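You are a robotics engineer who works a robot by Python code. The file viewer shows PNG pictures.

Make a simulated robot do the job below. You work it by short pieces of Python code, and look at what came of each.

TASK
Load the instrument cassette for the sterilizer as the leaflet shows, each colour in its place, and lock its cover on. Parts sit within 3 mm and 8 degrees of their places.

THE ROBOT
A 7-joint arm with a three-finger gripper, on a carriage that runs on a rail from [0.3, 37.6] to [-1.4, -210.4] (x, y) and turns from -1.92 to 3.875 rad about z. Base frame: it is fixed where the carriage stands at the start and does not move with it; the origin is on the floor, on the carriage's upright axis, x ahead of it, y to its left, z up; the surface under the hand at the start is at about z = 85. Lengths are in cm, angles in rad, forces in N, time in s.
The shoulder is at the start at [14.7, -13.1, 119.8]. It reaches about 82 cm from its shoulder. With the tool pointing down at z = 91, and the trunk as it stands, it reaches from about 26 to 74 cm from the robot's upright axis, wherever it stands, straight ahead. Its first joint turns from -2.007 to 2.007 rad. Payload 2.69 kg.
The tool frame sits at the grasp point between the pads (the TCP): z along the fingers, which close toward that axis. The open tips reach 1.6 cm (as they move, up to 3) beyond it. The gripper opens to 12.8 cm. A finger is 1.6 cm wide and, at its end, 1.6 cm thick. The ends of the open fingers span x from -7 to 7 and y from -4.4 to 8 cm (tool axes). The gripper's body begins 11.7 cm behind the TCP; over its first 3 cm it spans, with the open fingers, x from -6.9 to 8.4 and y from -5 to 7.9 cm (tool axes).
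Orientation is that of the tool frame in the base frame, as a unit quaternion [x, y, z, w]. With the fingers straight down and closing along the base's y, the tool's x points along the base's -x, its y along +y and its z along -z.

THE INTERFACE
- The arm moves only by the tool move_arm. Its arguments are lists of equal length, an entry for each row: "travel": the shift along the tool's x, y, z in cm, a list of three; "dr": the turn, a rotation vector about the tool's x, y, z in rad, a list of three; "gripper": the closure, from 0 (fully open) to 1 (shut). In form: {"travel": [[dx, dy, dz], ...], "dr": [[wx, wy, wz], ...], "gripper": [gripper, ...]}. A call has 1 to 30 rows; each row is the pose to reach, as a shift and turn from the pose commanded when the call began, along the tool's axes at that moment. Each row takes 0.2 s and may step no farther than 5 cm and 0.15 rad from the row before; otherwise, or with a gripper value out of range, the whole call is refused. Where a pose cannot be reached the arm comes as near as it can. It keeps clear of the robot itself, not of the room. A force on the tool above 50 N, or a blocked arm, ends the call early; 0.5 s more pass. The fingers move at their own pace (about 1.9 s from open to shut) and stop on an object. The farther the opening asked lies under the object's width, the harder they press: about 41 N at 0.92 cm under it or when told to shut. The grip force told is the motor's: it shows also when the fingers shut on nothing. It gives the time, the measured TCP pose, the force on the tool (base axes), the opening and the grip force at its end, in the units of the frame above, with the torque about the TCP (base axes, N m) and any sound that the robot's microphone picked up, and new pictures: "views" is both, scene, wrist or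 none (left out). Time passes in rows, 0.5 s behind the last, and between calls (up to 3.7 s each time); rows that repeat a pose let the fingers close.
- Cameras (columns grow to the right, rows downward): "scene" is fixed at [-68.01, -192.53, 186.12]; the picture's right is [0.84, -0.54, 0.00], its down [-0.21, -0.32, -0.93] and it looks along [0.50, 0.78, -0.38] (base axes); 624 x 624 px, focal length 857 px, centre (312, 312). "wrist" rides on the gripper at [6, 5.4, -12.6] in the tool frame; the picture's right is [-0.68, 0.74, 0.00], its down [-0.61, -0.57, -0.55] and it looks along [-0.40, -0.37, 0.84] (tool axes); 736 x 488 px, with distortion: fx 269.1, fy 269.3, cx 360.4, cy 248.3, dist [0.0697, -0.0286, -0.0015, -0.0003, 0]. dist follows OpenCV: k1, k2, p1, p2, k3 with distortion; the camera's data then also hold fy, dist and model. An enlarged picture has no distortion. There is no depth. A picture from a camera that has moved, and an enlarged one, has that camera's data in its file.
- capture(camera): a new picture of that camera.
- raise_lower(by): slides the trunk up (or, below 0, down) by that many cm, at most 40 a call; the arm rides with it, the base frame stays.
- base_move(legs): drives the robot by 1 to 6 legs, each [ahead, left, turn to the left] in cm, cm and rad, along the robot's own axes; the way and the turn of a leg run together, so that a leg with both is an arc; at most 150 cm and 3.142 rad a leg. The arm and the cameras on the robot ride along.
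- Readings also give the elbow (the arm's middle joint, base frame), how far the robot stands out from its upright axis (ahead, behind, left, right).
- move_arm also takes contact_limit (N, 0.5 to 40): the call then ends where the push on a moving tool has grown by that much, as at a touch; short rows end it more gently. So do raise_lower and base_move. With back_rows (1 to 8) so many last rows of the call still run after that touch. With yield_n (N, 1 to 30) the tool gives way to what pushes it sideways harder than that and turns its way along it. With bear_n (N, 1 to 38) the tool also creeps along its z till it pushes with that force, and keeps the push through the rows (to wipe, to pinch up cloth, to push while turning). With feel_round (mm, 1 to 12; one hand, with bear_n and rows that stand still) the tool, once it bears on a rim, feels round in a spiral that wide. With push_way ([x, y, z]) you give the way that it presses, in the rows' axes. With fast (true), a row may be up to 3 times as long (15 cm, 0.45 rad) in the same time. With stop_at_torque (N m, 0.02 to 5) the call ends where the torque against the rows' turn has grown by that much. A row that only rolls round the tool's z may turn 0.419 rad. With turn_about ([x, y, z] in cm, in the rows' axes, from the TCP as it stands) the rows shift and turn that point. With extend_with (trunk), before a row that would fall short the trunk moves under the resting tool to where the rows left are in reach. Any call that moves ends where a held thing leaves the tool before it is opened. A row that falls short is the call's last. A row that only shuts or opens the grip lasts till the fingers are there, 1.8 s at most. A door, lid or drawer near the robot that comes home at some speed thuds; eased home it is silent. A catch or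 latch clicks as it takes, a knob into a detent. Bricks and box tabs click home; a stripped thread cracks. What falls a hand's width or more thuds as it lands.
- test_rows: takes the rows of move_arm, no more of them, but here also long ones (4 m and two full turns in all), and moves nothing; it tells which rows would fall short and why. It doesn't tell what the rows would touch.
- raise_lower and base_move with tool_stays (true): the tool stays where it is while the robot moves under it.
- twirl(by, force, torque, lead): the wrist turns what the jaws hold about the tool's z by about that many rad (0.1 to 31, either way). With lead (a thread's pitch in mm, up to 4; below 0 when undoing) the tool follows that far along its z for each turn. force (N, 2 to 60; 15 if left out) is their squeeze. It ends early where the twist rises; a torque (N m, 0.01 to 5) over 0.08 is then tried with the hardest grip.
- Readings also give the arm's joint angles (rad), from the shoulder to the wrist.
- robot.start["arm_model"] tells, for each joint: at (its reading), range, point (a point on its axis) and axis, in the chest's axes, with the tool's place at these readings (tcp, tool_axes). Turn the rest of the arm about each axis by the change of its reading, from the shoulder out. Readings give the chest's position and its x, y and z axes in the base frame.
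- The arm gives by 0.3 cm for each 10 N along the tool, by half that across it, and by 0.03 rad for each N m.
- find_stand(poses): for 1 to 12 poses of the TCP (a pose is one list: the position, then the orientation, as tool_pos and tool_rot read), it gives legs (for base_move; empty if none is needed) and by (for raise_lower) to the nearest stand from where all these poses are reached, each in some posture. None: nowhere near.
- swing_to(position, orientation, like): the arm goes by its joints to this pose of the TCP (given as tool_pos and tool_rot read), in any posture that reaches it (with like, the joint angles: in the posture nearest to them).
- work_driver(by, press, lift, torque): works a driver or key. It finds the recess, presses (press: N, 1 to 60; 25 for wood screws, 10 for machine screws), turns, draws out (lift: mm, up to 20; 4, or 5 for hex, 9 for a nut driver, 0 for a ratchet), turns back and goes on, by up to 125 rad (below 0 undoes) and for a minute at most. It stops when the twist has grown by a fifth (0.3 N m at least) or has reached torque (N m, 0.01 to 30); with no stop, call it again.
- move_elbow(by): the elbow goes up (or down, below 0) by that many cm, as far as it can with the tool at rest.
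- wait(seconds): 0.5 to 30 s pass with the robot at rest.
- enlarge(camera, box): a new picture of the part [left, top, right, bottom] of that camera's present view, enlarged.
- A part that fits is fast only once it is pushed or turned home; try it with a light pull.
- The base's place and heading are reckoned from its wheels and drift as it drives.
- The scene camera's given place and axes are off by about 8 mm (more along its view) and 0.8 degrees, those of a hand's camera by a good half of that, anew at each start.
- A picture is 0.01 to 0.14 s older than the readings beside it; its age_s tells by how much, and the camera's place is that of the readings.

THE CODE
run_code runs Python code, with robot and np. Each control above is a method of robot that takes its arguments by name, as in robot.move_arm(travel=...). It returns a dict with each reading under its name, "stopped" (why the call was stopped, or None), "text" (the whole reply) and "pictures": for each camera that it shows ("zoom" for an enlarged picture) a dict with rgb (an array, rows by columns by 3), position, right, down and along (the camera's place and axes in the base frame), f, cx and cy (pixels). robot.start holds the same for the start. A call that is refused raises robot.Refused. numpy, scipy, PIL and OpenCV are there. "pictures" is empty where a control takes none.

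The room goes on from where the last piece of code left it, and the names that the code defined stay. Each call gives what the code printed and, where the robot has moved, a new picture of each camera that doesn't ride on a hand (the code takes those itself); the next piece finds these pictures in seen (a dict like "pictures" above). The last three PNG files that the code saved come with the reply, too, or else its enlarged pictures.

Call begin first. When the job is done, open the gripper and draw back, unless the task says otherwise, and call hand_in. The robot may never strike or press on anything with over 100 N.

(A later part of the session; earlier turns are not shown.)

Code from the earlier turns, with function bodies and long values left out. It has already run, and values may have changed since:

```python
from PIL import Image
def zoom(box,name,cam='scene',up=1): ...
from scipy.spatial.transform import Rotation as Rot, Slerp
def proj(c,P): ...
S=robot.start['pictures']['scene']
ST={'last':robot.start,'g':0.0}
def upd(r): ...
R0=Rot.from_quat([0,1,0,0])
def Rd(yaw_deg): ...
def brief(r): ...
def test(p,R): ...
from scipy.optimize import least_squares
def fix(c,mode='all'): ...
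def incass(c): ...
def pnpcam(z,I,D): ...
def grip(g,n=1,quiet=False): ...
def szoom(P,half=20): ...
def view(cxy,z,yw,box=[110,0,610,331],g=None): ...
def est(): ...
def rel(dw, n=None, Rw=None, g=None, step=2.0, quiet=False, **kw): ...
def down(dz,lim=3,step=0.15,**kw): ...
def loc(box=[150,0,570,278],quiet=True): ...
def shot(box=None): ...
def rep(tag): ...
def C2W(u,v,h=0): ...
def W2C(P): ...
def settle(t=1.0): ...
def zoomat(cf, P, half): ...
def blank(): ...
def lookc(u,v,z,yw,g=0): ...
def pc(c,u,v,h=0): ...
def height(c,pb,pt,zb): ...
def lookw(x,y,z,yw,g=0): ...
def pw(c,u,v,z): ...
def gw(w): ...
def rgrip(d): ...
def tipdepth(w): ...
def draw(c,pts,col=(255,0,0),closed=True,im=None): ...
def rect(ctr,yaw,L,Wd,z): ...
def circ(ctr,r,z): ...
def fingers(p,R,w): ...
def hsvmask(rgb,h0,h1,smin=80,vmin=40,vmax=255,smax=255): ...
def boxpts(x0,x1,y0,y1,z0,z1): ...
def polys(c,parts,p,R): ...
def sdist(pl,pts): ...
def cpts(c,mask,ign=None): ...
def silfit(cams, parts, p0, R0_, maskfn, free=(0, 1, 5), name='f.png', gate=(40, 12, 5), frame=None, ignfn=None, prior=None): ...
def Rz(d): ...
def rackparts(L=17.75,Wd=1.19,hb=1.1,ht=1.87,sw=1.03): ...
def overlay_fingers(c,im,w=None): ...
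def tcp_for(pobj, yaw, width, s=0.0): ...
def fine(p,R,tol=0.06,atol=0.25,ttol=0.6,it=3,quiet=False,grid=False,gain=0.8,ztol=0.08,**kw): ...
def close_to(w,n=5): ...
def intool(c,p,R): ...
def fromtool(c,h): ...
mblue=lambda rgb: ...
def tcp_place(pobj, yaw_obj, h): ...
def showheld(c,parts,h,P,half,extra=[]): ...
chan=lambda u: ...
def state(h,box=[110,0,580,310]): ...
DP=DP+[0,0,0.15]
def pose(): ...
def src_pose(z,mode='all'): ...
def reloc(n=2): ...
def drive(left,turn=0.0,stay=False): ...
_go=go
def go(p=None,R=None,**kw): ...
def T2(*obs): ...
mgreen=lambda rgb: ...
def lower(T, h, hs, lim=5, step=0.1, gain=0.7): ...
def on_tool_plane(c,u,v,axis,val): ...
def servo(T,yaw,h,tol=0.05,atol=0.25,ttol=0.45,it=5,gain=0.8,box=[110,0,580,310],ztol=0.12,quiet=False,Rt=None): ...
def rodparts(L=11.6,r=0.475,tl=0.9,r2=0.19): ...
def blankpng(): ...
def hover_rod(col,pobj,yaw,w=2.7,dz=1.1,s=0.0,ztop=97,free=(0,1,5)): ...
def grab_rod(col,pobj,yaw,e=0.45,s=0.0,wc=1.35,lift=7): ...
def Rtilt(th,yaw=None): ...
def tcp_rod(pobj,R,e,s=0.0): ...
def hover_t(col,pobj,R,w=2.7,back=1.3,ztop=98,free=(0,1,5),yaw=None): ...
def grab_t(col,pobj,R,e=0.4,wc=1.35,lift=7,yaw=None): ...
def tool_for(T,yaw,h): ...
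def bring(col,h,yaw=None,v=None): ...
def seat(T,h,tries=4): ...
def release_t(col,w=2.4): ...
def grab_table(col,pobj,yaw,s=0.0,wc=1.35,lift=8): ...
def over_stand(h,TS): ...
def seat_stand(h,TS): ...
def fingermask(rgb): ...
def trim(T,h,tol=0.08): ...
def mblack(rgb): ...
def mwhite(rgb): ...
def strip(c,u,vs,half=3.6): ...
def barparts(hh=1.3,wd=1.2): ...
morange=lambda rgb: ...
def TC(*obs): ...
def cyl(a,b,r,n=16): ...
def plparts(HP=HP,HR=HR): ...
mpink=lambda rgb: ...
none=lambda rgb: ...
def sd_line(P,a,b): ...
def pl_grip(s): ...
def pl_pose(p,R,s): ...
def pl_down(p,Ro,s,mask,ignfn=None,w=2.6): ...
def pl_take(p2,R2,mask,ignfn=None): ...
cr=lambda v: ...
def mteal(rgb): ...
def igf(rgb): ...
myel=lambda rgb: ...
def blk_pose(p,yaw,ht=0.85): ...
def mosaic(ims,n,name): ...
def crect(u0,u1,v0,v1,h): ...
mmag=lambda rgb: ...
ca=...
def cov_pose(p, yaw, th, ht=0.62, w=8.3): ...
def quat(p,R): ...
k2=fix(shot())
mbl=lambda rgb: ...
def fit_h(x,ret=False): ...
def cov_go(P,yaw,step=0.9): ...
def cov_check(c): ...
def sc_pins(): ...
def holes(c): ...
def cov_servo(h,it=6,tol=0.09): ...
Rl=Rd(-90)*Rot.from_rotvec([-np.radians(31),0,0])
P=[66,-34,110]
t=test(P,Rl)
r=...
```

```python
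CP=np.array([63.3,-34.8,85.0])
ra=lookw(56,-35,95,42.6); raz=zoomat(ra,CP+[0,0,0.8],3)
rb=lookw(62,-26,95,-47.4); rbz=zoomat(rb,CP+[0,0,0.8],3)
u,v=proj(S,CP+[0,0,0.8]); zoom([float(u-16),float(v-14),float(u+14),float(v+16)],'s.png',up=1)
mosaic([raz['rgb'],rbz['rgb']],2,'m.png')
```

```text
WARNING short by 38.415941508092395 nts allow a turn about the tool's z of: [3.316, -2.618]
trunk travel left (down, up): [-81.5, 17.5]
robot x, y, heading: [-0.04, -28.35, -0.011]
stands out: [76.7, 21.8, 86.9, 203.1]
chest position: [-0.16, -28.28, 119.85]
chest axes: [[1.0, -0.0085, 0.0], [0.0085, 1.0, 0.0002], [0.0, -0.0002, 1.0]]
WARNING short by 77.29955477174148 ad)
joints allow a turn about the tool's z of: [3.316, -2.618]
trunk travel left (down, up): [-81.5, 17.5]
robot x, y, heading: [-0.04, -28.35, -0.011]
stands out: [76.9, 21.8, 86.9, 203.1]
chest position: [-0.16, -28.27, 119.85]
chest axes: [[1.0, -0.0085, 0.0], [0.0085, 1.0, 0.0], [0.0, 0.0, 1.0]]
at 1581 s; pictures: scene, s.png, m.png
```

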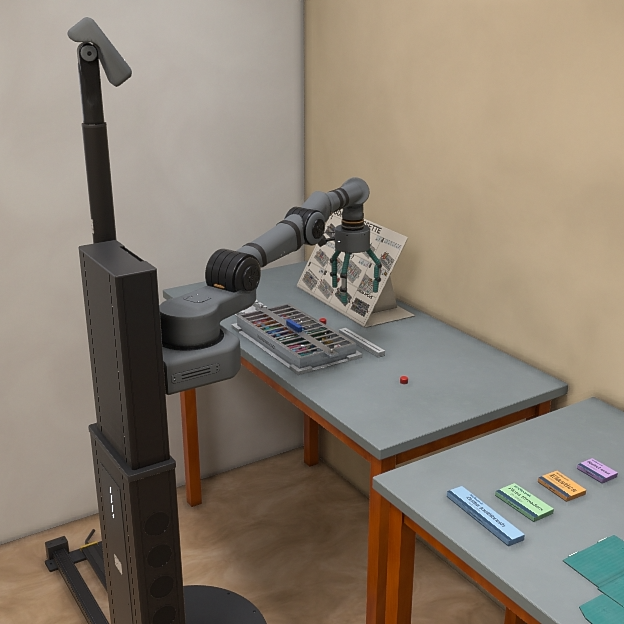

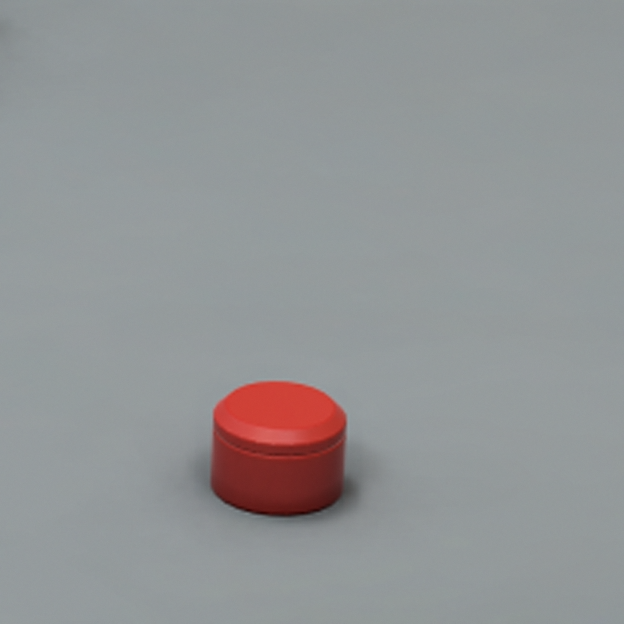

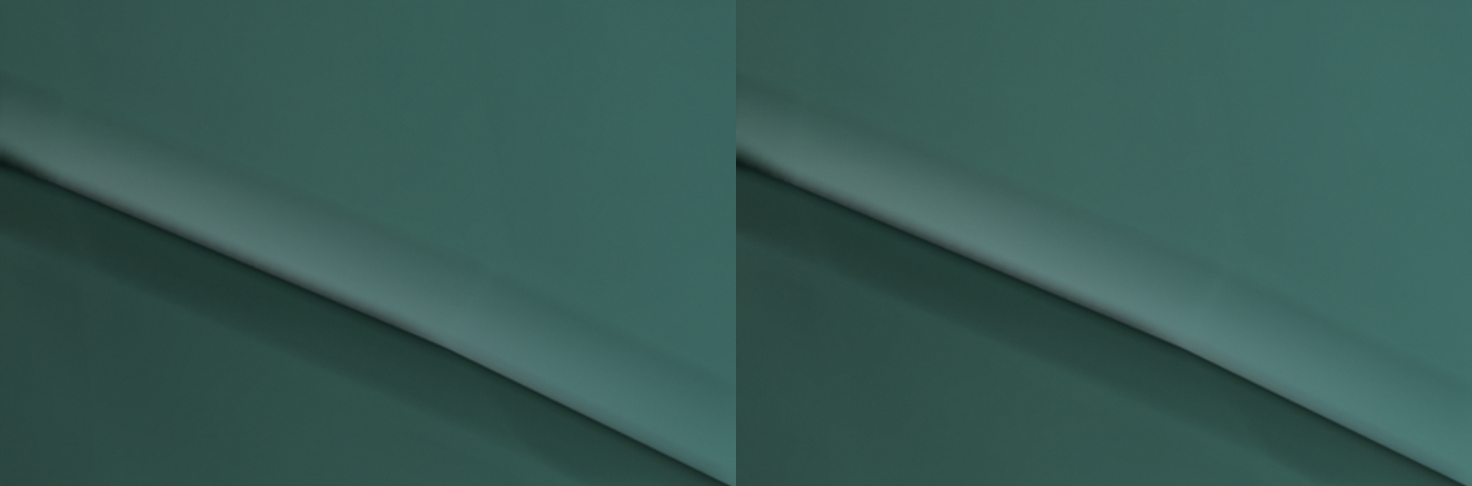

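```python
import types,dis
print(ST['last']['text'])
used={}
def gl(co):
    s={i.argval for i in dis.get_instructions(co) if i.opname=='LOAD_GLOBAL'}
    for k in co.co_consts:
        if isinstance(k,types.CodeType): s|=gl(k)
    return s
for n_,f_ in list(globals().items()):
    if isinstance(f_,types.FunctionType) and f_.__globals__ is globals():
        for g_ in gl(f_.__code__):
            if g_ in globals() and not callable(globals()[g_]) and not isinstance(globals()[g_],types.ModuleType): used.setdefault(g_,[]).append(n_)
print(used)
print(k2['R'].inv().apply(k2['position']-k2['p']), ca['R'].inv().apply(ca['position']-ca['p']))
zoom([270,170,450,350],'s.png',up=1.5)
```

```text
time_s: 1581.4
tool_pos: [68.52, -3.22, 100.59]
tool_rot: [-0.07, 0.998, -0.001, 0.0]
force: [0.0, 0.6, -0.3]
mean force: [0.33, -0.19, 0.08]
ft_torque: [-0.02, 0.0, 0.02]
gripper_width: 12.75
finger_force: 0.2
joint angles: [-0.394, 0.003, 1.278, 0.279, -0.627, 1.929, -0.382]
elbow: [46.69, -11.86, 124.86]
trunk travel left (down, up): [-81.5, 17.5]
robot x, y, heading: [-0.04, -28.35, -0.011]
stands out: [76.9, 21.9, 86.9, 203.1]
chest position: [-0.17, -28.26, 119.85]
chest axes: [[1.0, -0.0085, 0.0], [0.0085, 1.0, 0.0], [0.0, 0.0, 1.0]]
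{'robot': ['zoom', 'test', 'cap', 'wz', 'shot', 'grip', 'szoom', 'view', 'rel', 'settle', 'close_to', 'drive', '_go'], 'ST': ['upd', 'pose', 'test', 'shot', 'grip', 'rel', 'fine', 'rep', 'overlay_fingers', 'close_to', 'state', 'drive', '_go', 'grab_rod', 'grab_t', 'bring', 'release_t', 'grab_table', 'seat_stand', 'pl_take'], 'DRIFT': ['pose', 'src_pose', 'reloc'], 'R0': ['Rd', 'yaw_of', 'tcp_place', 'grab_rod', 'Rtilt', 'grab_t', 'grab_table', 'pl_take'], 'CP': ['look_pose', 'campose_to_tcp', 'he', 'withpose', '_src'], 'CR': ['look_pose', 'he', 'withpose', '_src'], 'OFF': ['ortho'], 'arm': ['fk'], 'DR': ['withpose'], 'DP': ['withpose'], 'PITCH': ['match', 'pnpcam', 'loc', 'reloc'], 'GR': ['match', 'C2W', 'W2C', 'incass', 'loc', 'reloc'], 'ASP': ['match', 'pnpcam', 'loc', 'reloc'], 'GP': ['match', 'loc', 'reloc'], 'C0': ['C2W', 'W2C', 'pc', 'chan', 'cr'], 'S': ['szoom', 'pl_take', 'sc_pins'], 'c0': ['rep'], 'YT': ['chan'], 'CYAW': ['state', 'Rtilt', 'hover_t', 'grab_t', 'bring', 'release_t', 'over_stand', 'cr', 'cov_servo'], 'MASK': ['hover_rod', 'grab_rod', 'hover_t', 'grab_t', 'release_t', 'grab_table'], 'ROD': ['hover_rod', 'grab_rod', 'hover_t', 'grab_t', 'bring', 'seat', 'release_t', 'grab_table', 'over_stand'], 'RD': ['hover_rod', 'grab_rod'], 'SLOT': ['bring', 'release_t'], 'LB': ['release_t', 'trim'], 'RB': ['grab_table', 'over_stand'], 'ZS': ['over_stand'], 'HOLD': ['holes', 'cov_go', 'cov_check', 'cov_servo'], 'HP': ['pl_grip'], 'HR': ['pl_grip', 'pl_down'], 'PL': ['pl_down', 'pl_take'], 'ZT': ['pl_down'], 'PLH': ['pl_take'], 'TILT': ['blk_pose'], 'k2h': ['fit_h'], 'PTS': ['fit_h'], 'k1h': ['fit_h'], 'CB': ['cov_servo']}
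[  5.355   4.938 -12.047] [  5.355   4.938 -12.047]
at 1581 s; pictures: s.png
```

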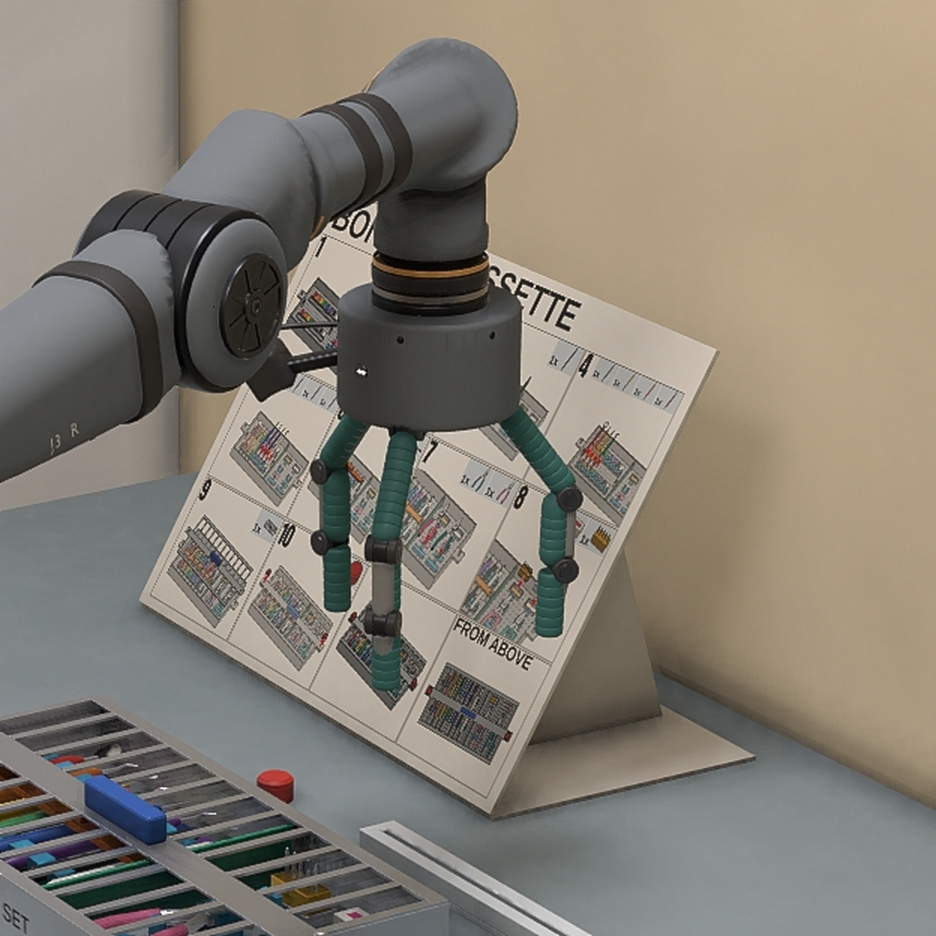

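```python
CP=k2['R'].inv().apply(k2['position']-k2['p'])-DP; print(CP,DP)
_go0=_go
def go(p=None,R=None,**kw):
    if p is not None: assert 40<p[0]<76 and -56<p[1]<32 and 87.5<p[2]<115, 'target outside the work area'
    r=_go(p,R,**kw)
    if p is not None:
        e=np.linalg.norm(pose()[0]-np.array(p,float))
        if e>0.8 and not r['stopped']: raise RuntimeError('short by %.1f'%e)
    return r
print(test([60,-12,102],Rd(0))[:300])
```

```text
[  6.    5.4 -12.6] [-0.645 -0.462  0.553]
every row is in reach
at 1581 s; pictures: scene
```

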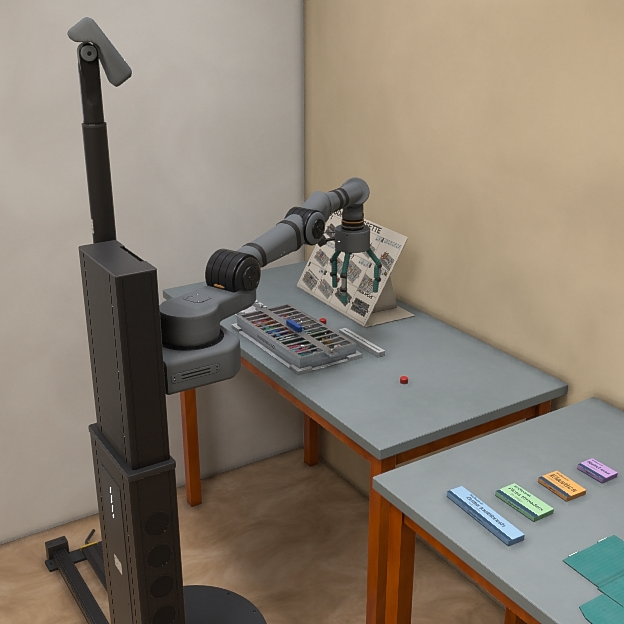

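```python
go([60,-12,102],Rd(0),step=1.2); print(ST['last']['joint angles'])
go([62,-30,100],Rd(20),quiet=True)
cap1=np.array([63.3,-34.8,85.0])
ra=lookw(56,-35,95,42.6); raz=zoomat(ra,cap1+[0,0,0.8],3)
rb=lookw(62,-26,95,-47.4); rbz=zoomat(rb,cap1+[0,0,0.8],3); print(ST['last']['joint angles'])
mosaic([raz['rgb'],rbz['rgb']],2,'m.png')
def vcyl(r,z0,z1,n=32): return np.array([[r*np.cos(t),r*np.sin(t),z] for z in (z0,z1) for t in np.linspace(0,2*np.pi,n+1)[:-1]])
mred=lambda rgb:hsvmask(rgb,170,8,110,25)
def capparts(r,h,ch=0.15): return [np.vstack([vcyl(r,0,h-ch),vcyl(r-ch*1.2,h-ch,h)])]
pts_=[cpts(c,mred(c['rgb']),np.zeros(c['rgb'].shape[:2],bool)) for c in (raz,rbz)]
def f_(x): return np.concatenate([sdist(polys(c,capparts(x[2],x[3]),np.array([x[0],x[1],85]),Rz(0)),P) +0.7 for c,P in zip((raz,rbz),pts_)])
s_=least_squares(f_,[63.3,-34.8,1.1,1.6],loss='cauchy',f_scale=2); print(s_.x,np.median(np.abs(s_.fun)))
```

```text
t 1584.1 pos [ 59.9  -11.95 102.24] yaw -0.1 z [ 0.006 -0.004 -1.   ] F [-0.3, 0.6, -0.6] T [-0.01, -0.02, 0.01] w 12.75 ff 0.0 stop None 
[-1.368, 1.339, 1.101, 0.609, -0.524, 1.712, -0.501]
[-1.051, 1.421, 1.33, 0.438, -0.494, 1.642, -0.045]
[ 63.274 -34.824   1.094   1.379] 1.4078218701249128
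at 1593 s; pictures: scene, m.png
```

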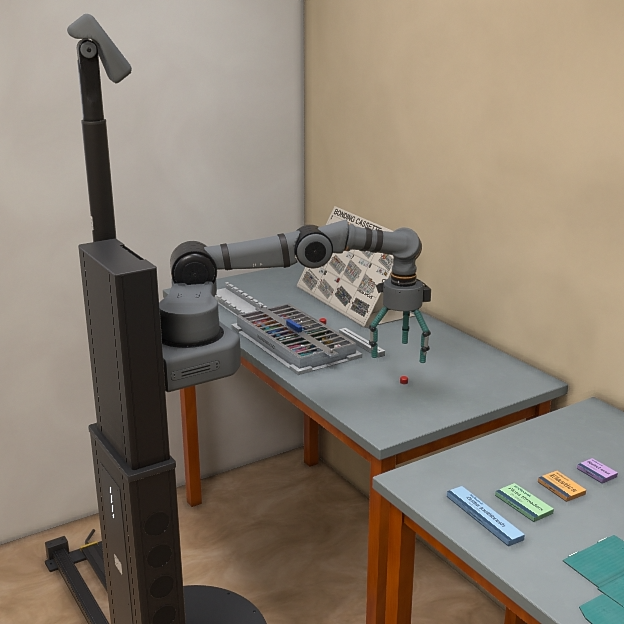

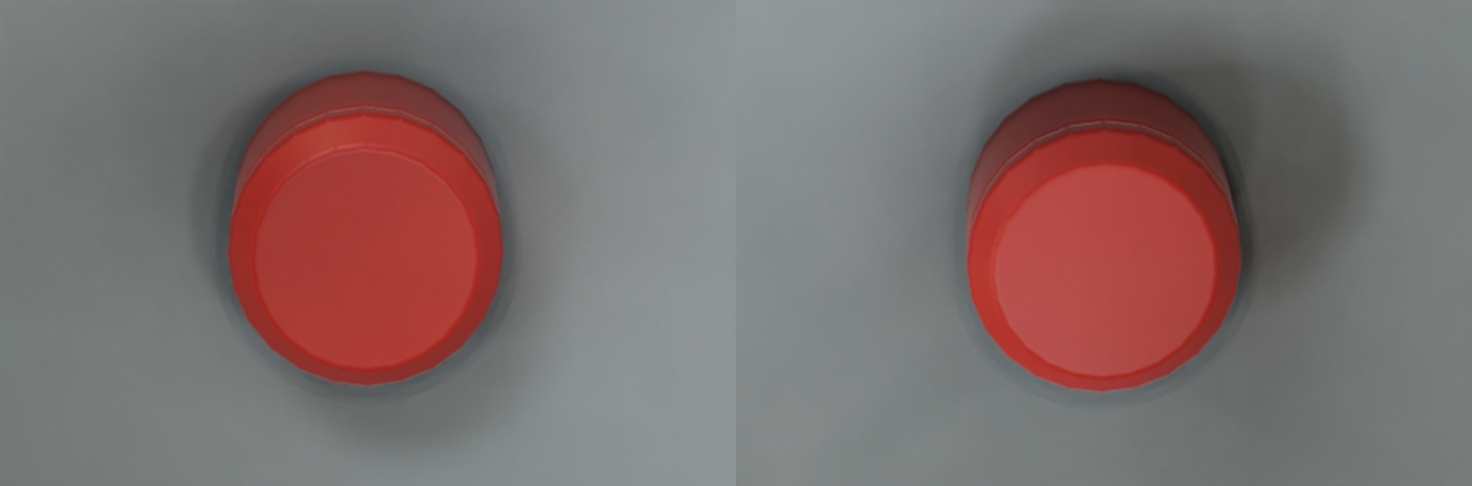

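```python
print(T2((raz,366,259),(rbz,1105-736,270)))
p,R=pose(); go([60,-33,106],Rd(-20),quiet=True)
r=upd(robot.swing_to(position=[59,-33,106],orientation=[float(v) for v in Rd(-20).as_quat()],like=[0.46,-0.55,0.56,1.55,-0.3,1.2,0.06])); brief(r); print(r['joint angles'])
```

```text
[ 63.277 -34.821  86.371] 1.6
[ 63.277 -34.821  86.371]
t 1598.1 pos [ 59.05 -32.92 106.1 ] yaw -19.9 z [ 0.004 -0.001 -1.   ] F [-0.6, 1.4, -0.1] T [0.01, 0.02, -0.02] w 12.75 ff 0.1 stop None 
[0.438, -0.501, 0.513, 1.595, -0.333, 1.21, 0.072]
at 1598 s; pictures: scene
```

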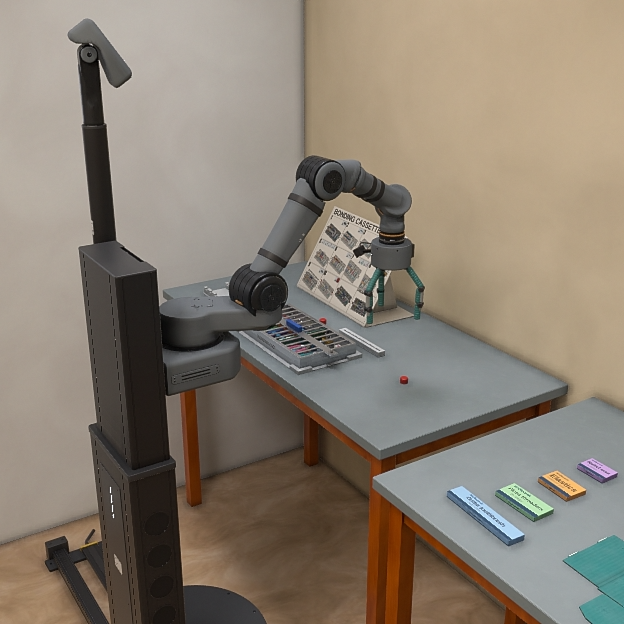

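```python
CAPP=capparts(1.1,1.39)
def cap_down(pc_,yaw,ht=0.25):
    R=Rd(yaw); zt_=85+ht+tipdepth(2.2)
    go([pc_[0],pc_[1],97],R,g=gw(3.6),quiet=True); settle(0.5)
    go([pc_[0],pc_[1],zt_+2.0],R,step=0.8,contact_limit=3,quiet=True); fine([pc_[0],pc_[1],zt_+2.0],R,tol=0.12,it=2,ztol=0.2,quiet=True)
    c=fix(shot()); z=zoomat(c,np.array(pc_)+[0,0,0.7],3.5)
    p2,_=silfit([z],CAPP,pc_,Rz(0),mred,free=(0,1),gate=(30,12,5),ignfn=igf)
    return p2,R,zt_
cap1=np.array([63.277,-34.82,85.0])
p2,Rc_,zt_=cap_down(cap1,-47.4)
```

```text
fit [ 63.233 -34.753  85.   ] rpy [0. 0. 0.] n [324] med|e| 0.46 bias -1.82
at 1604 s; pictures: scene, f.png
```

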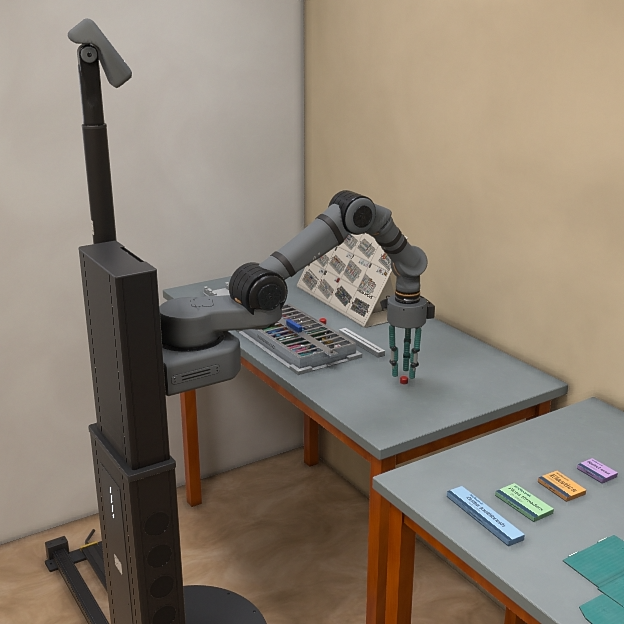

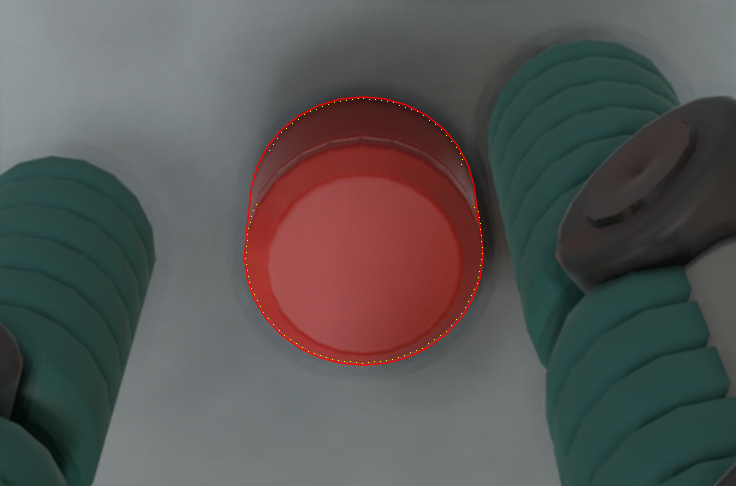

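```python
def cap_take(p2,R,zt_):
    r=go([p2[0],p2[1],zt_],R,step=0.25,contact_limit=3)
    if r['stopped']: return None
    fine([p2[0],p2[1],zt_],R,tol=0.08,it=3,ztol=0.08,contact_limit=3)
    close_to(2.3,2); close_to(1.2,2); settle(0.8)
    c=fix(shot()); z=zoomat(c,np.array(p2)+[0,0,0.7],3.5)
    p3,_=silfit([z],CAPP,p2,Rz(0),mred,free=(0,1),gate=(30,12,5),ignfn=igf,name='f0.png')
    h=intool(c,p3,Rz(0)); print('in tool',h[0],(R0*h[1]).as_euler('xyz',degrees=True))
    rel([0,0,1.5],step=0.25,contact_limit=8); settle(0.8); c=fix(shot())
    Image.fromarray(showheld(c,CAPP,h,fromtool(c,h)[0]+[0,0,0.7],3.5)).save('m.png')
    u,v=proj(S,np.array(p2)+[0,0,2]); zoom([float(u-18),float(v-18),float(u+16),float(v+16)],'s.png',up=1)
    return h
HOLD=cap_take(p2,Rc_,zt_)
```

```text
t 1606.0 pos [ 63.31 -34.84  88.42] yaw -47.4 z [-0.004  0.002 -1.   ] F [0.7, -0.2, 0.1] T [0.0, 0.02, 0.01] w 3.57 ff 0.1 stop None 
  fine 0 err [ 0.024  0.016 -0.244] [-0.043 -0.187  0.094] 
  fine 1 err [-0.013 -0.024  0.046] [-0.025 -0.197  0.049] 
t 1609.5 pos [ 63.34 -34.64  88.13] yaw -47.4 z [-0.004  0.002 -1.   ] F [-1.0, 0.3, 0.1] T [0.05, -0.03, -0.01] w 2.31 ff 0.2 stop None 
t 1610.9 pos [ 63.34 -34.64  88.13] yaw -47.4 z [-0.004  0.002 -1.   ] F [0.2, 0.2, 0.4] T [0.0, -0.01, -0.01] w 2.15 ff 38.7 stop None 
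fit [ 63.24  -34.704  85.   ] rpy [0. 0. 0.] n [210] med|e| 0.55 bias -0.86
in tool [ 0.036 -0.004  3.205] [-0.025 -0.159 47.448]
t 1613.4 pos [ 63.41 -34.88  89.76] yaw -47.4 z [-0.003 -0.001 -1.   ] F [0.9, 0.0, -0.5] T [-0.01, -0.01, 0.0] w 2.15 ff 38.4 stop None
at 1614 s; pictures: scene, f0.png, m.png, s.png
```

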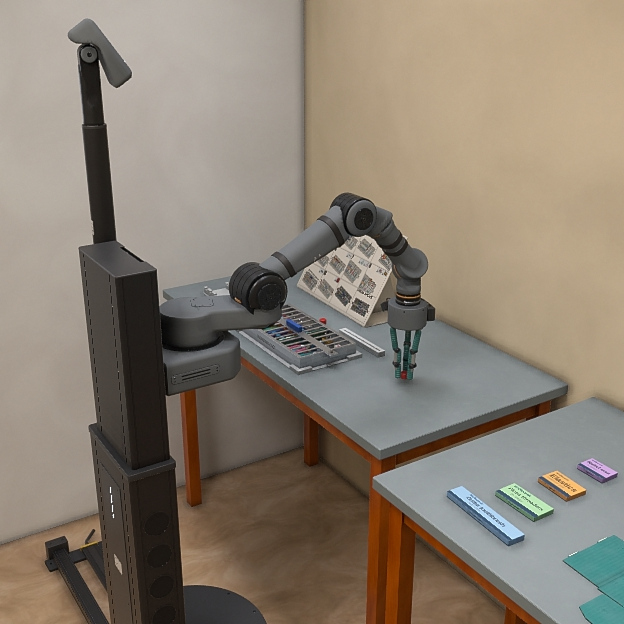

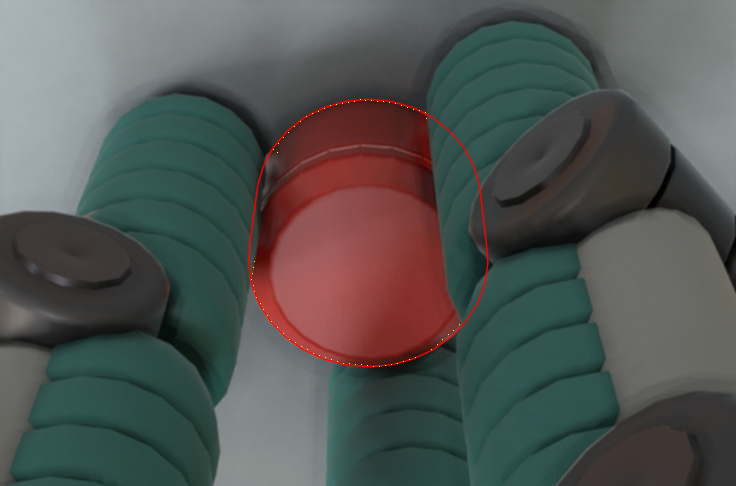

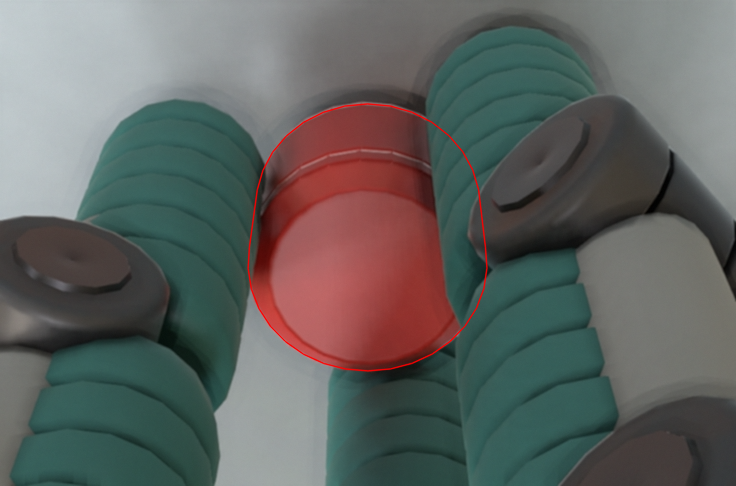

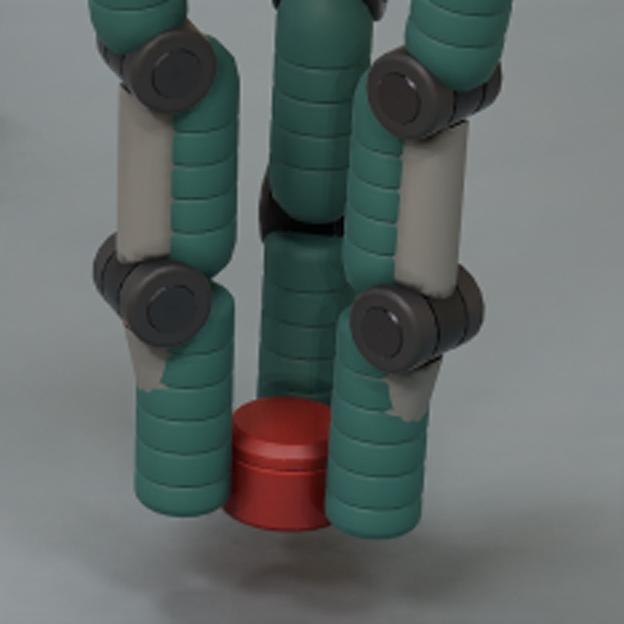

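```python
p,R=pose(); go([p[0],p[1],97],R,step=1.2,quiet=True)
T=C2W(0,-19.6,4.0)
pt,Rt_=tool_for(T,0,HOLD); print(pt)
go(pt+[0,0,4.2],Rt_,step=1.5); settle(1.0)
for b in ([110,0,580,310],[200,0,520,210]):
    c=loc(b,quiet=False); po,Ro=fromtool(c,HOLD); print(W2C(po),Ro.as_euler('xyz',degrees=True),c['n'])
c=loc([110,0,580,310])
def pinview(c,v_):
    return showheld(c,CAPP,HOLD,C2W(0,v_,4.85),3,extra=[circ(C2W(0,v_,4.85),0.25,C2W(0,v_,4.85)[2]),circ(C2W(0,v_,4.0),0.4,C2W(0,v_,4.0)[2])])
mosaic([c['rgb'],pinview(c,-19.6)],2,'m.png'); print(ST['last']['joint angles'])
```

```text
[ 52.729 -16.38   92.508]
t 1619.5 pos [ 52.81 -16.48  96.54] yaw -47.4 z [-0.003 -0.001 -1.   ] F [0.5, -0.5, 0.1] T [-0.02, -0.02, -0.02] w 2.15 ff 38.6 stop None 
loc n 25 corr [ 0.025 -0.033  0.041] [-0.002 -0.008 -0.024]
[  0.034 -19.743   8.244] [ 0.033  0.04  -0.041] 25
loc n 28 corr [ 0.027 -0.033  0.044] [-0.007  0.001 -0.021]
[  0.035 -19.744   8.248] [ 0.029  0.048 -0.038] 28
[0.234, -0.698, 0.592, 1.923, -0.185, 0.731, 1.089]
at 1620 s; pictures: scene, m.png
```

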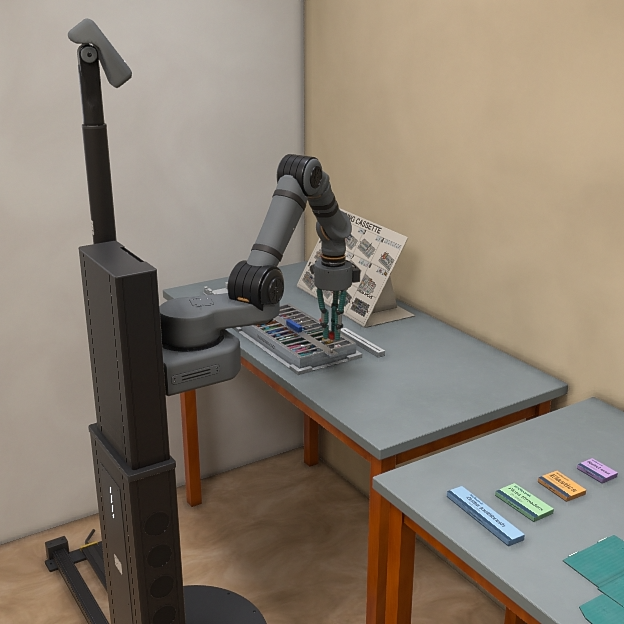

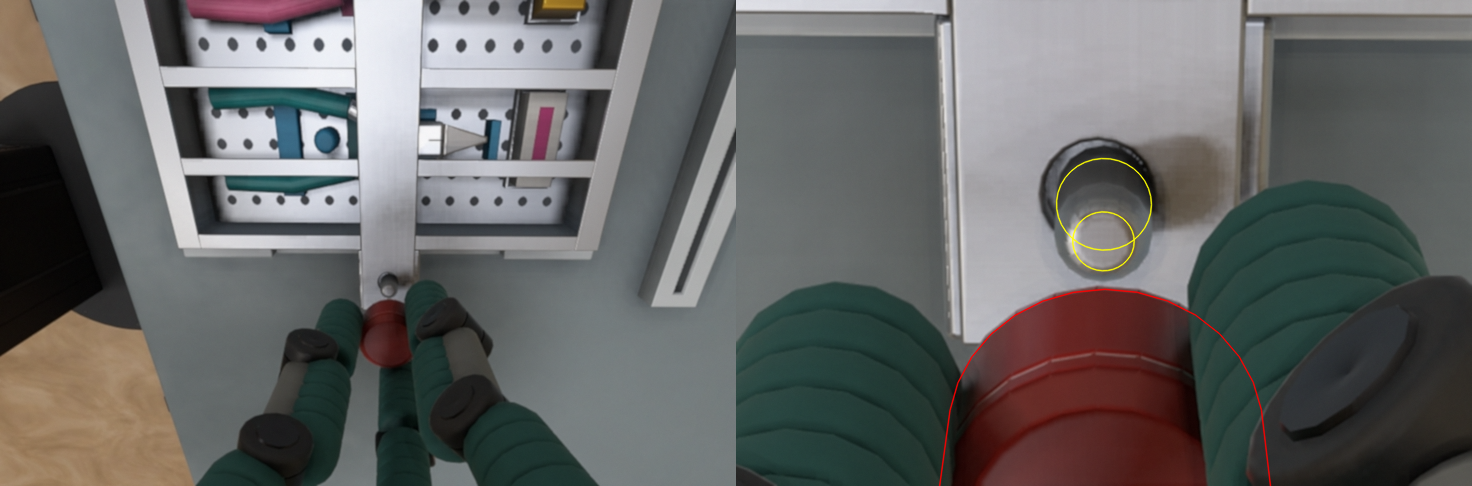

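```python
c,r=lower(T,HOLD,[1.4],lim=3,step=0.25)
c=servo(T+[0,0,1.15],0,HOLD,tol=0.04,it=6,atol=1.0)
c,r=lower(T,HOLD,[0.6,0.3,-0.2],lim=4,step=0.04)
def scpin(v_):
    u,v=proj(S,C2W(0,v_,4.8)); zoom([float(u-18),float(v-14),float(u+14),float(v+18)],'s.png',up=1.2)
scpin(-19.6); Image.fromarray(pinview(c,-19.6)).save('m.png')
```

```text
t 1623.2 pos [ 52.74 -16.4   93.94] yaw -47.4 z [-0.004  0.002 -1.   ] F [0.6, 0.2, -0.1] T [-0.02, 0.01, -0.01] w 2.15 ff 38.4 stop None 
  held at [ -0.079 -19.651   5.478] rpy [0.044 0.065 0.402] F [0.09, -0.07, -0.06] T [0.01, 0.02, -0.02] n 25
  servo 0 err [ 0.078  0.05  -0.328] [-0.045 -0.066  0.04 ] 25
  servo 1 err [ 0.168 -0.002 -0.074] [-0.052 -0.025  0.036] 25
  servo 2 err [-0.059  0.024  0.029] [-0.067 -0.041  0.03 ] 25
  servo 3 err [ 0.032 -0.033 -0.068] [-0.053  0.002  0.031] 25
t 1633.1 pos [ 52.71 -16.47  92.87] yaw -47.4 z [-0.003  0.003 -1.   ] F [0.6, 0.2, -0.7] T [0.02, -0.01, 0.0] w 2.15 ff 38.4 stop None 
  held at [ -0.001 -19.635   4.522] rpy [0.102 0.006 0.407] F [-0.07, 0.2, -0.14] T [0.01, -0.02, 0.04] n 25
t 1635.3 pos [ 52.75 -16.53  92.73] yaw -47.4 z [-0.003  0.003 -1.   ] F [0.9, 0.3, 1.0] T [-0.05, 0.01, -0.01] w 2.15 ff 38.0 stop None 
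  held at [  0.007 -19.63    4.317] rpy [0.086 0.035 0.407] F [0.01, -0.29, -0.1] T [0.01, -0.02, 0.03] n 25
t 1639.2 pos [ 52.8  -16.41  92.47] yaw -47.4 z [-0.003  0.003 -1.   ] F [-0.8, -0.5, 1.6] T [0.01, 0.0, 0.03] w 2.15 ff 38.7 stop stopped in row 13: the force on the tool changed by as much as was asked; the commanded pose now lies on the row's line, as far along as the tool got 
  held at [  0.03  -19.58    4.002] rpy [0.042 0.041 0.404] F [0.22, 0.04, 0.06] T [0.03, 0.0, -0.01] n 25
at 1640 s; pictures: scene, s.png, m.png
```

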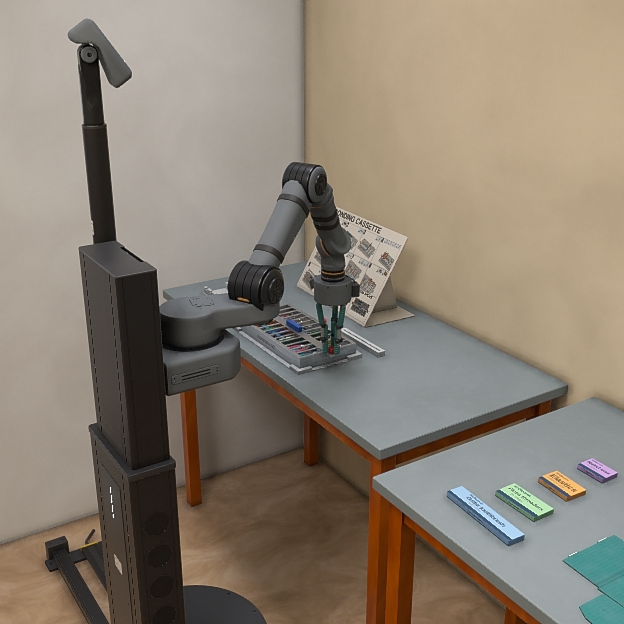

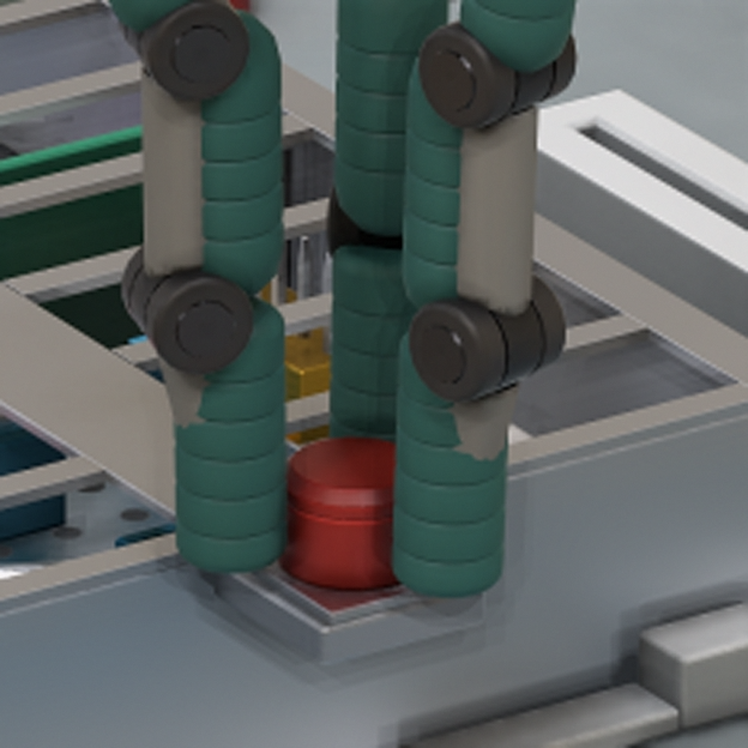

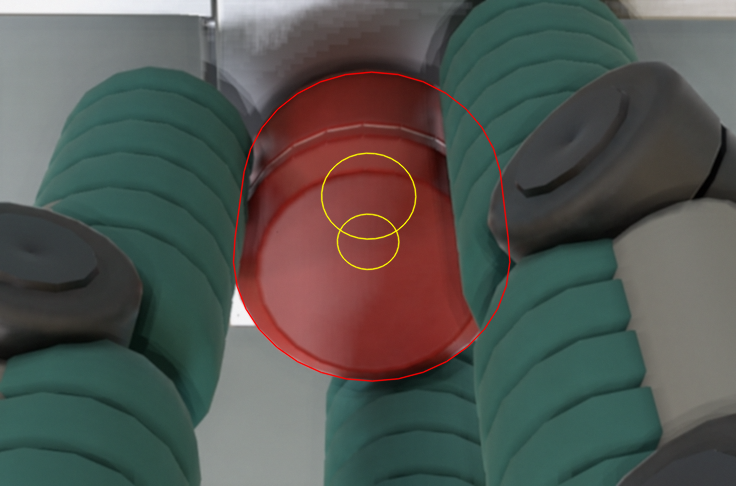

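```python
r=down(0.7,lim=12,step=0.04); print(r['text'][:400]); c=state(HOLD)
```

```text
t 1642.8 pos [ 52.79 -16.41  92.48] yaw -47.4 z [-0.002 -0.004 -1.   ] F [-2.7, 0.3, 3.4] T [-0.11, 0.02, 0.03] w 2.15 ff 38.3 stop stopped in row 12: the force on the tool changed by as much as was asked; the commanded pose now lies on the row's line, as far along as the tool got SOUND ['heard: snap']
time_s: 1642.8
tool_pos: [52.79, -16.41, 92.48]
tool_rot: [0.402, 0.916, -0.002, 0.0]
force: [-2.7, 0.3, 3.4]
ft_torque: [-0.11, 0.02, 0.03]
gripper_width: 2.15
finger_force: 38.3
joint angles: [0.232, -0.7, 0.707, 1.934, -0.154, 0.588, 1.14]
elbow: [40.24, -22.88, 139.18]
joints allow a turn about the tool's z of: [1.92, -4.189]
trunk travel left (down, up): [-81.3, 17.7]
robot x, y, heading: [-0
  held at [  0.001 -19.594   4.013] rpy [-0.271  0.044  0.438] F [-2.43, -0.07, 2.83] T [-0.18, -0.02, -0.02] n 25
at 1644 s; pictures: scene, 2180_zoom.png
```

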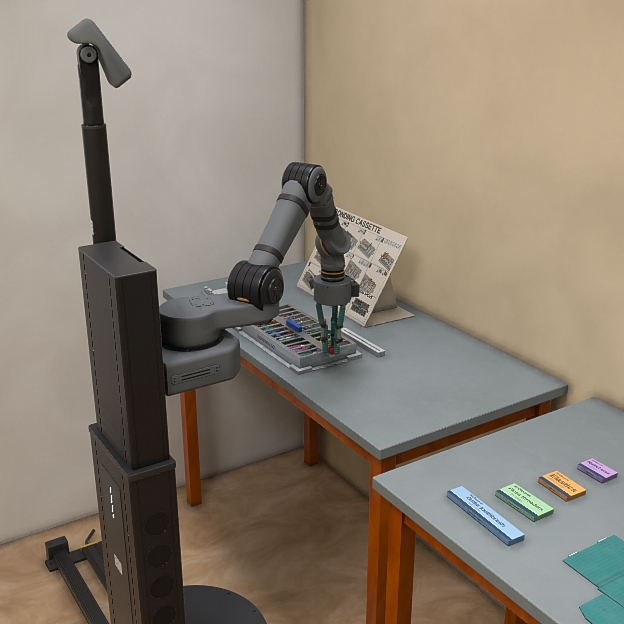

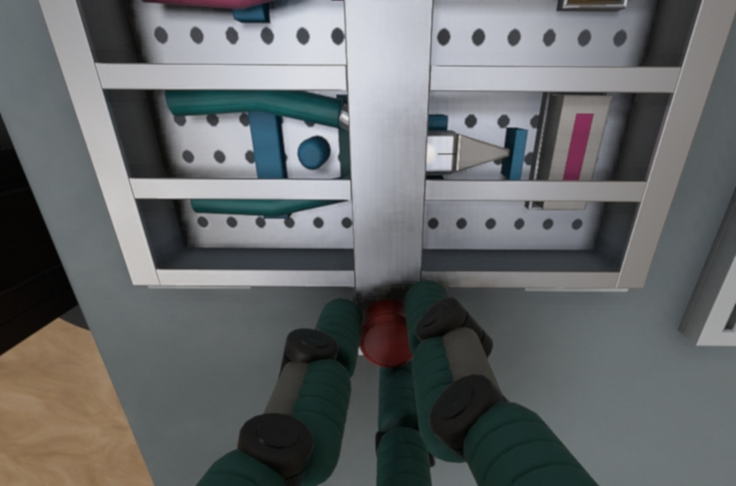

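```python
r=rel([0,0,0.2],n=10,contact_limit=4.5); c=state(HOLD)
close_to(3.4,2); settle(0.5)
r=rel([0,0,2.0],step=0.25,contact_limit=3)
if not r['stopped']: r=rel([0,0,5],step=1,contact_limit=5)
scpin(-19.6)
```

```text
t 1646.1 pos [ 52.82 -16.42  92.48] yaw -46.9 z [-0.002  0.001 -1.   ] F [-0.9, -0.7, 0.4] T [-0.22, -0.06, 0.0] w 2.15 ff 38.5 stop stopped in row 10: the force on the tool changed by as much as was asked; the commanded pose now lies on the row's line, as far along as the tool got 
  held at [  0.003 -19.592   4.014] rpy [-0.067  0.094  0.897] F [-2.71, -0.27, -0.24] T [-0.23, -0.02, 0.0] n 25
t 1647.8 pos [ 52.92 -16.28  92.53] yaw -47.3 z [-0.01   0.002 -1.   ] F [-0.1, -0.1, -0.2] T [0.03, 0.03, 0.04] w 3.36 ff 0.0 stop None 
t 1650.3 pos [ 52.97 -16.42  94.44] yaw -47.3 z [-0.01   0.002 -1.   ] F [1.2, -1.1, -0.2] T [-0.05, -0.02, -0.02] w 3.36 ff 0.1 stop None 
t 1652.8 pos [ 52.8  -16.25  99.43] yaw -47.3 z [-0.01   0.002 -1.   ] F [0.5, 0.6, 0.5] T [-0.01, -0.01, -0.02] w 3.36 ff 0.4 stop None
at 1653 s; pictures: scene, s.png
```

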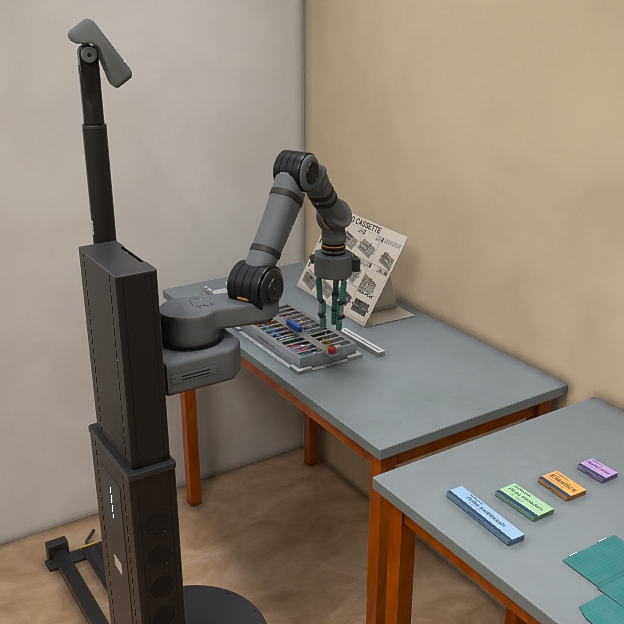

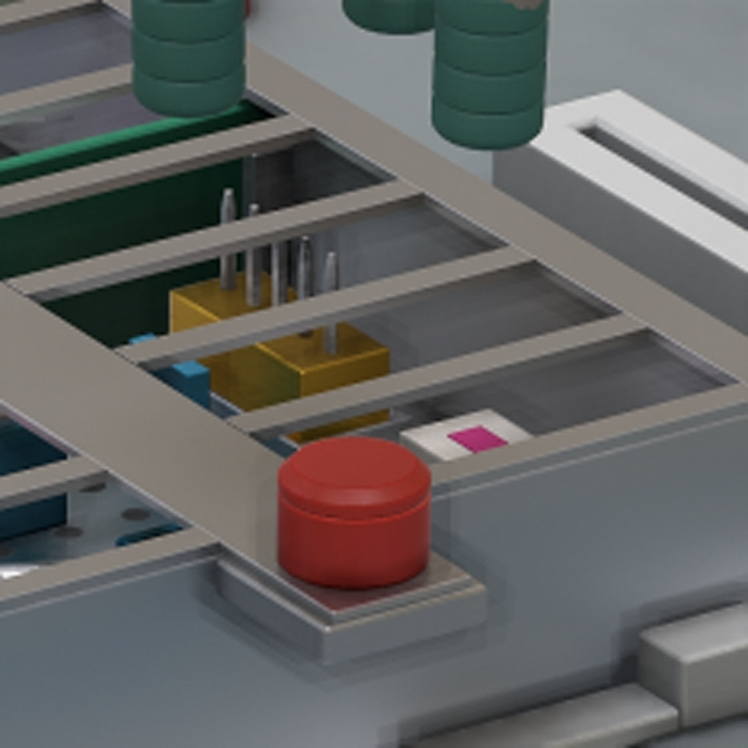

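```python
go([54,-18,103],Rd(42.6),quiet=True)
drive(30)
go([55,-6,99],Rd(42.6),g=0,quiet=True); settle(1); c=loc([110,0,580,310],quiet=False); print(c['n'])
go([60,10,98],Rd(42.6),quiet=True); settle(1); rc=fix(shot()); cap2=np.array([68,10.3,85.0])
z=zoomat(rc,cap2+[0,0,0.7],4)
p2,_=silfit([z],CAPP,cap2,Rz(0),mred,free=(0,1),gate=(120,40,12,5),ignfn=igf)
Image.fromarray(rc['rgb']).save('a.png'); print(ST['last']['joint angles'])
```

```text
t 1658.3 pos [ 54.16  11.49 103.02] yaw 42.7 z [ 0.006  0.002 -1.   ] F [0.4, 0.9, -1.7] T [-0.03, 0.0, 0.0] w 3.36 ff 0.1 stop None 
[-0.09, 1.3, -0.007] [0.319, -0.757, 0.483, 1.787, -0.271, 1.011, -0.586]
loc n 34 corr [0.019 0.061 0.024] [ 0.021 -0.017 -0.139]
34
fit [67.513 10.489 85.   ] rpy [0. 0. 0.] n [289] med|e| 0.45 bias -1.82
[0.286, -0.618, 0.709, 1.583, -0.265, 0.997, -0.684]
at 1664 s; pictures: scene, f.png, a.png
```

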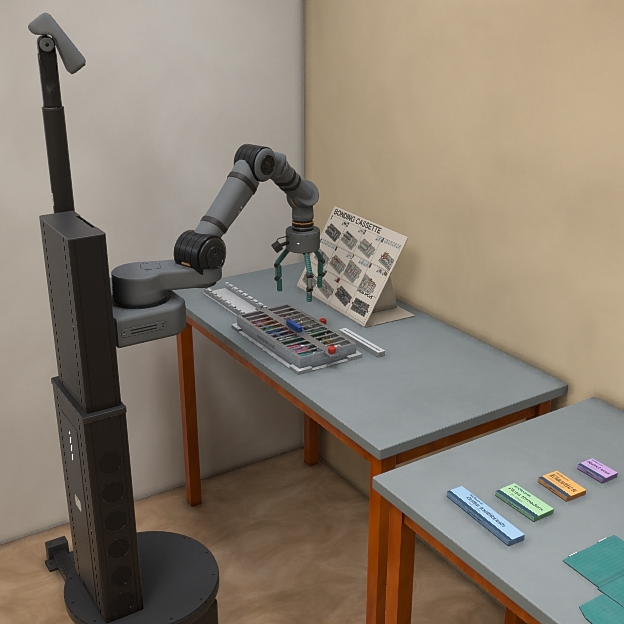

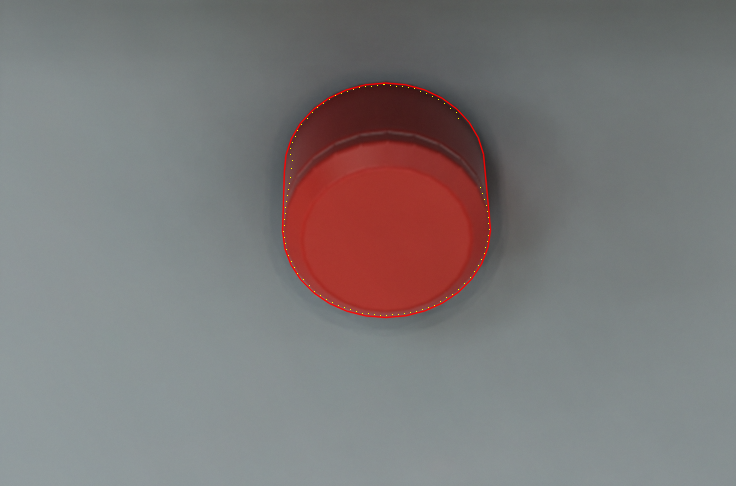

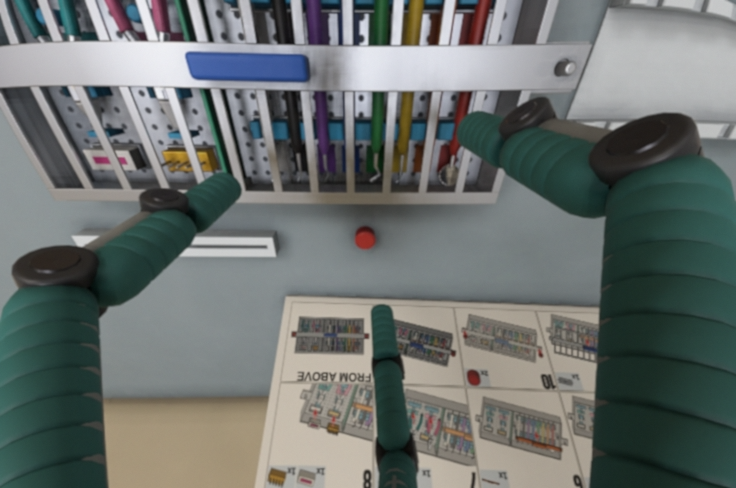

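```python
close_to(3.6,2); go([60,10,98],Rd(132.6),quiet=True); print(ST['last']['joint angles'])
p2,Rc_,zt_=cap_down(p2,132.6); print(ST['last']['joint angles'])
```

```text
t 1665.7 pos [60.    9.93 98.4 ] yaw 42.6 z [-0.002 -0.001 -1.   ] F [-0.4, 0.2, 0.8] T [0.02, 0.01, 0.01] w 3.63 ff 0.1 stop None 
[0.354, -0.71, 0.745, 1.543, -0.267, 0.997, -2.231]
fit [67.604 10.488 85.   ] rpy [0. 0. 0.] n [342] med|e| 0.50 bias -1.32
[0.206, -0.48, 1.103, 1.112, -0.295, 1.084, -2.34]
at 1677 s; pictures: scene, f.png
```

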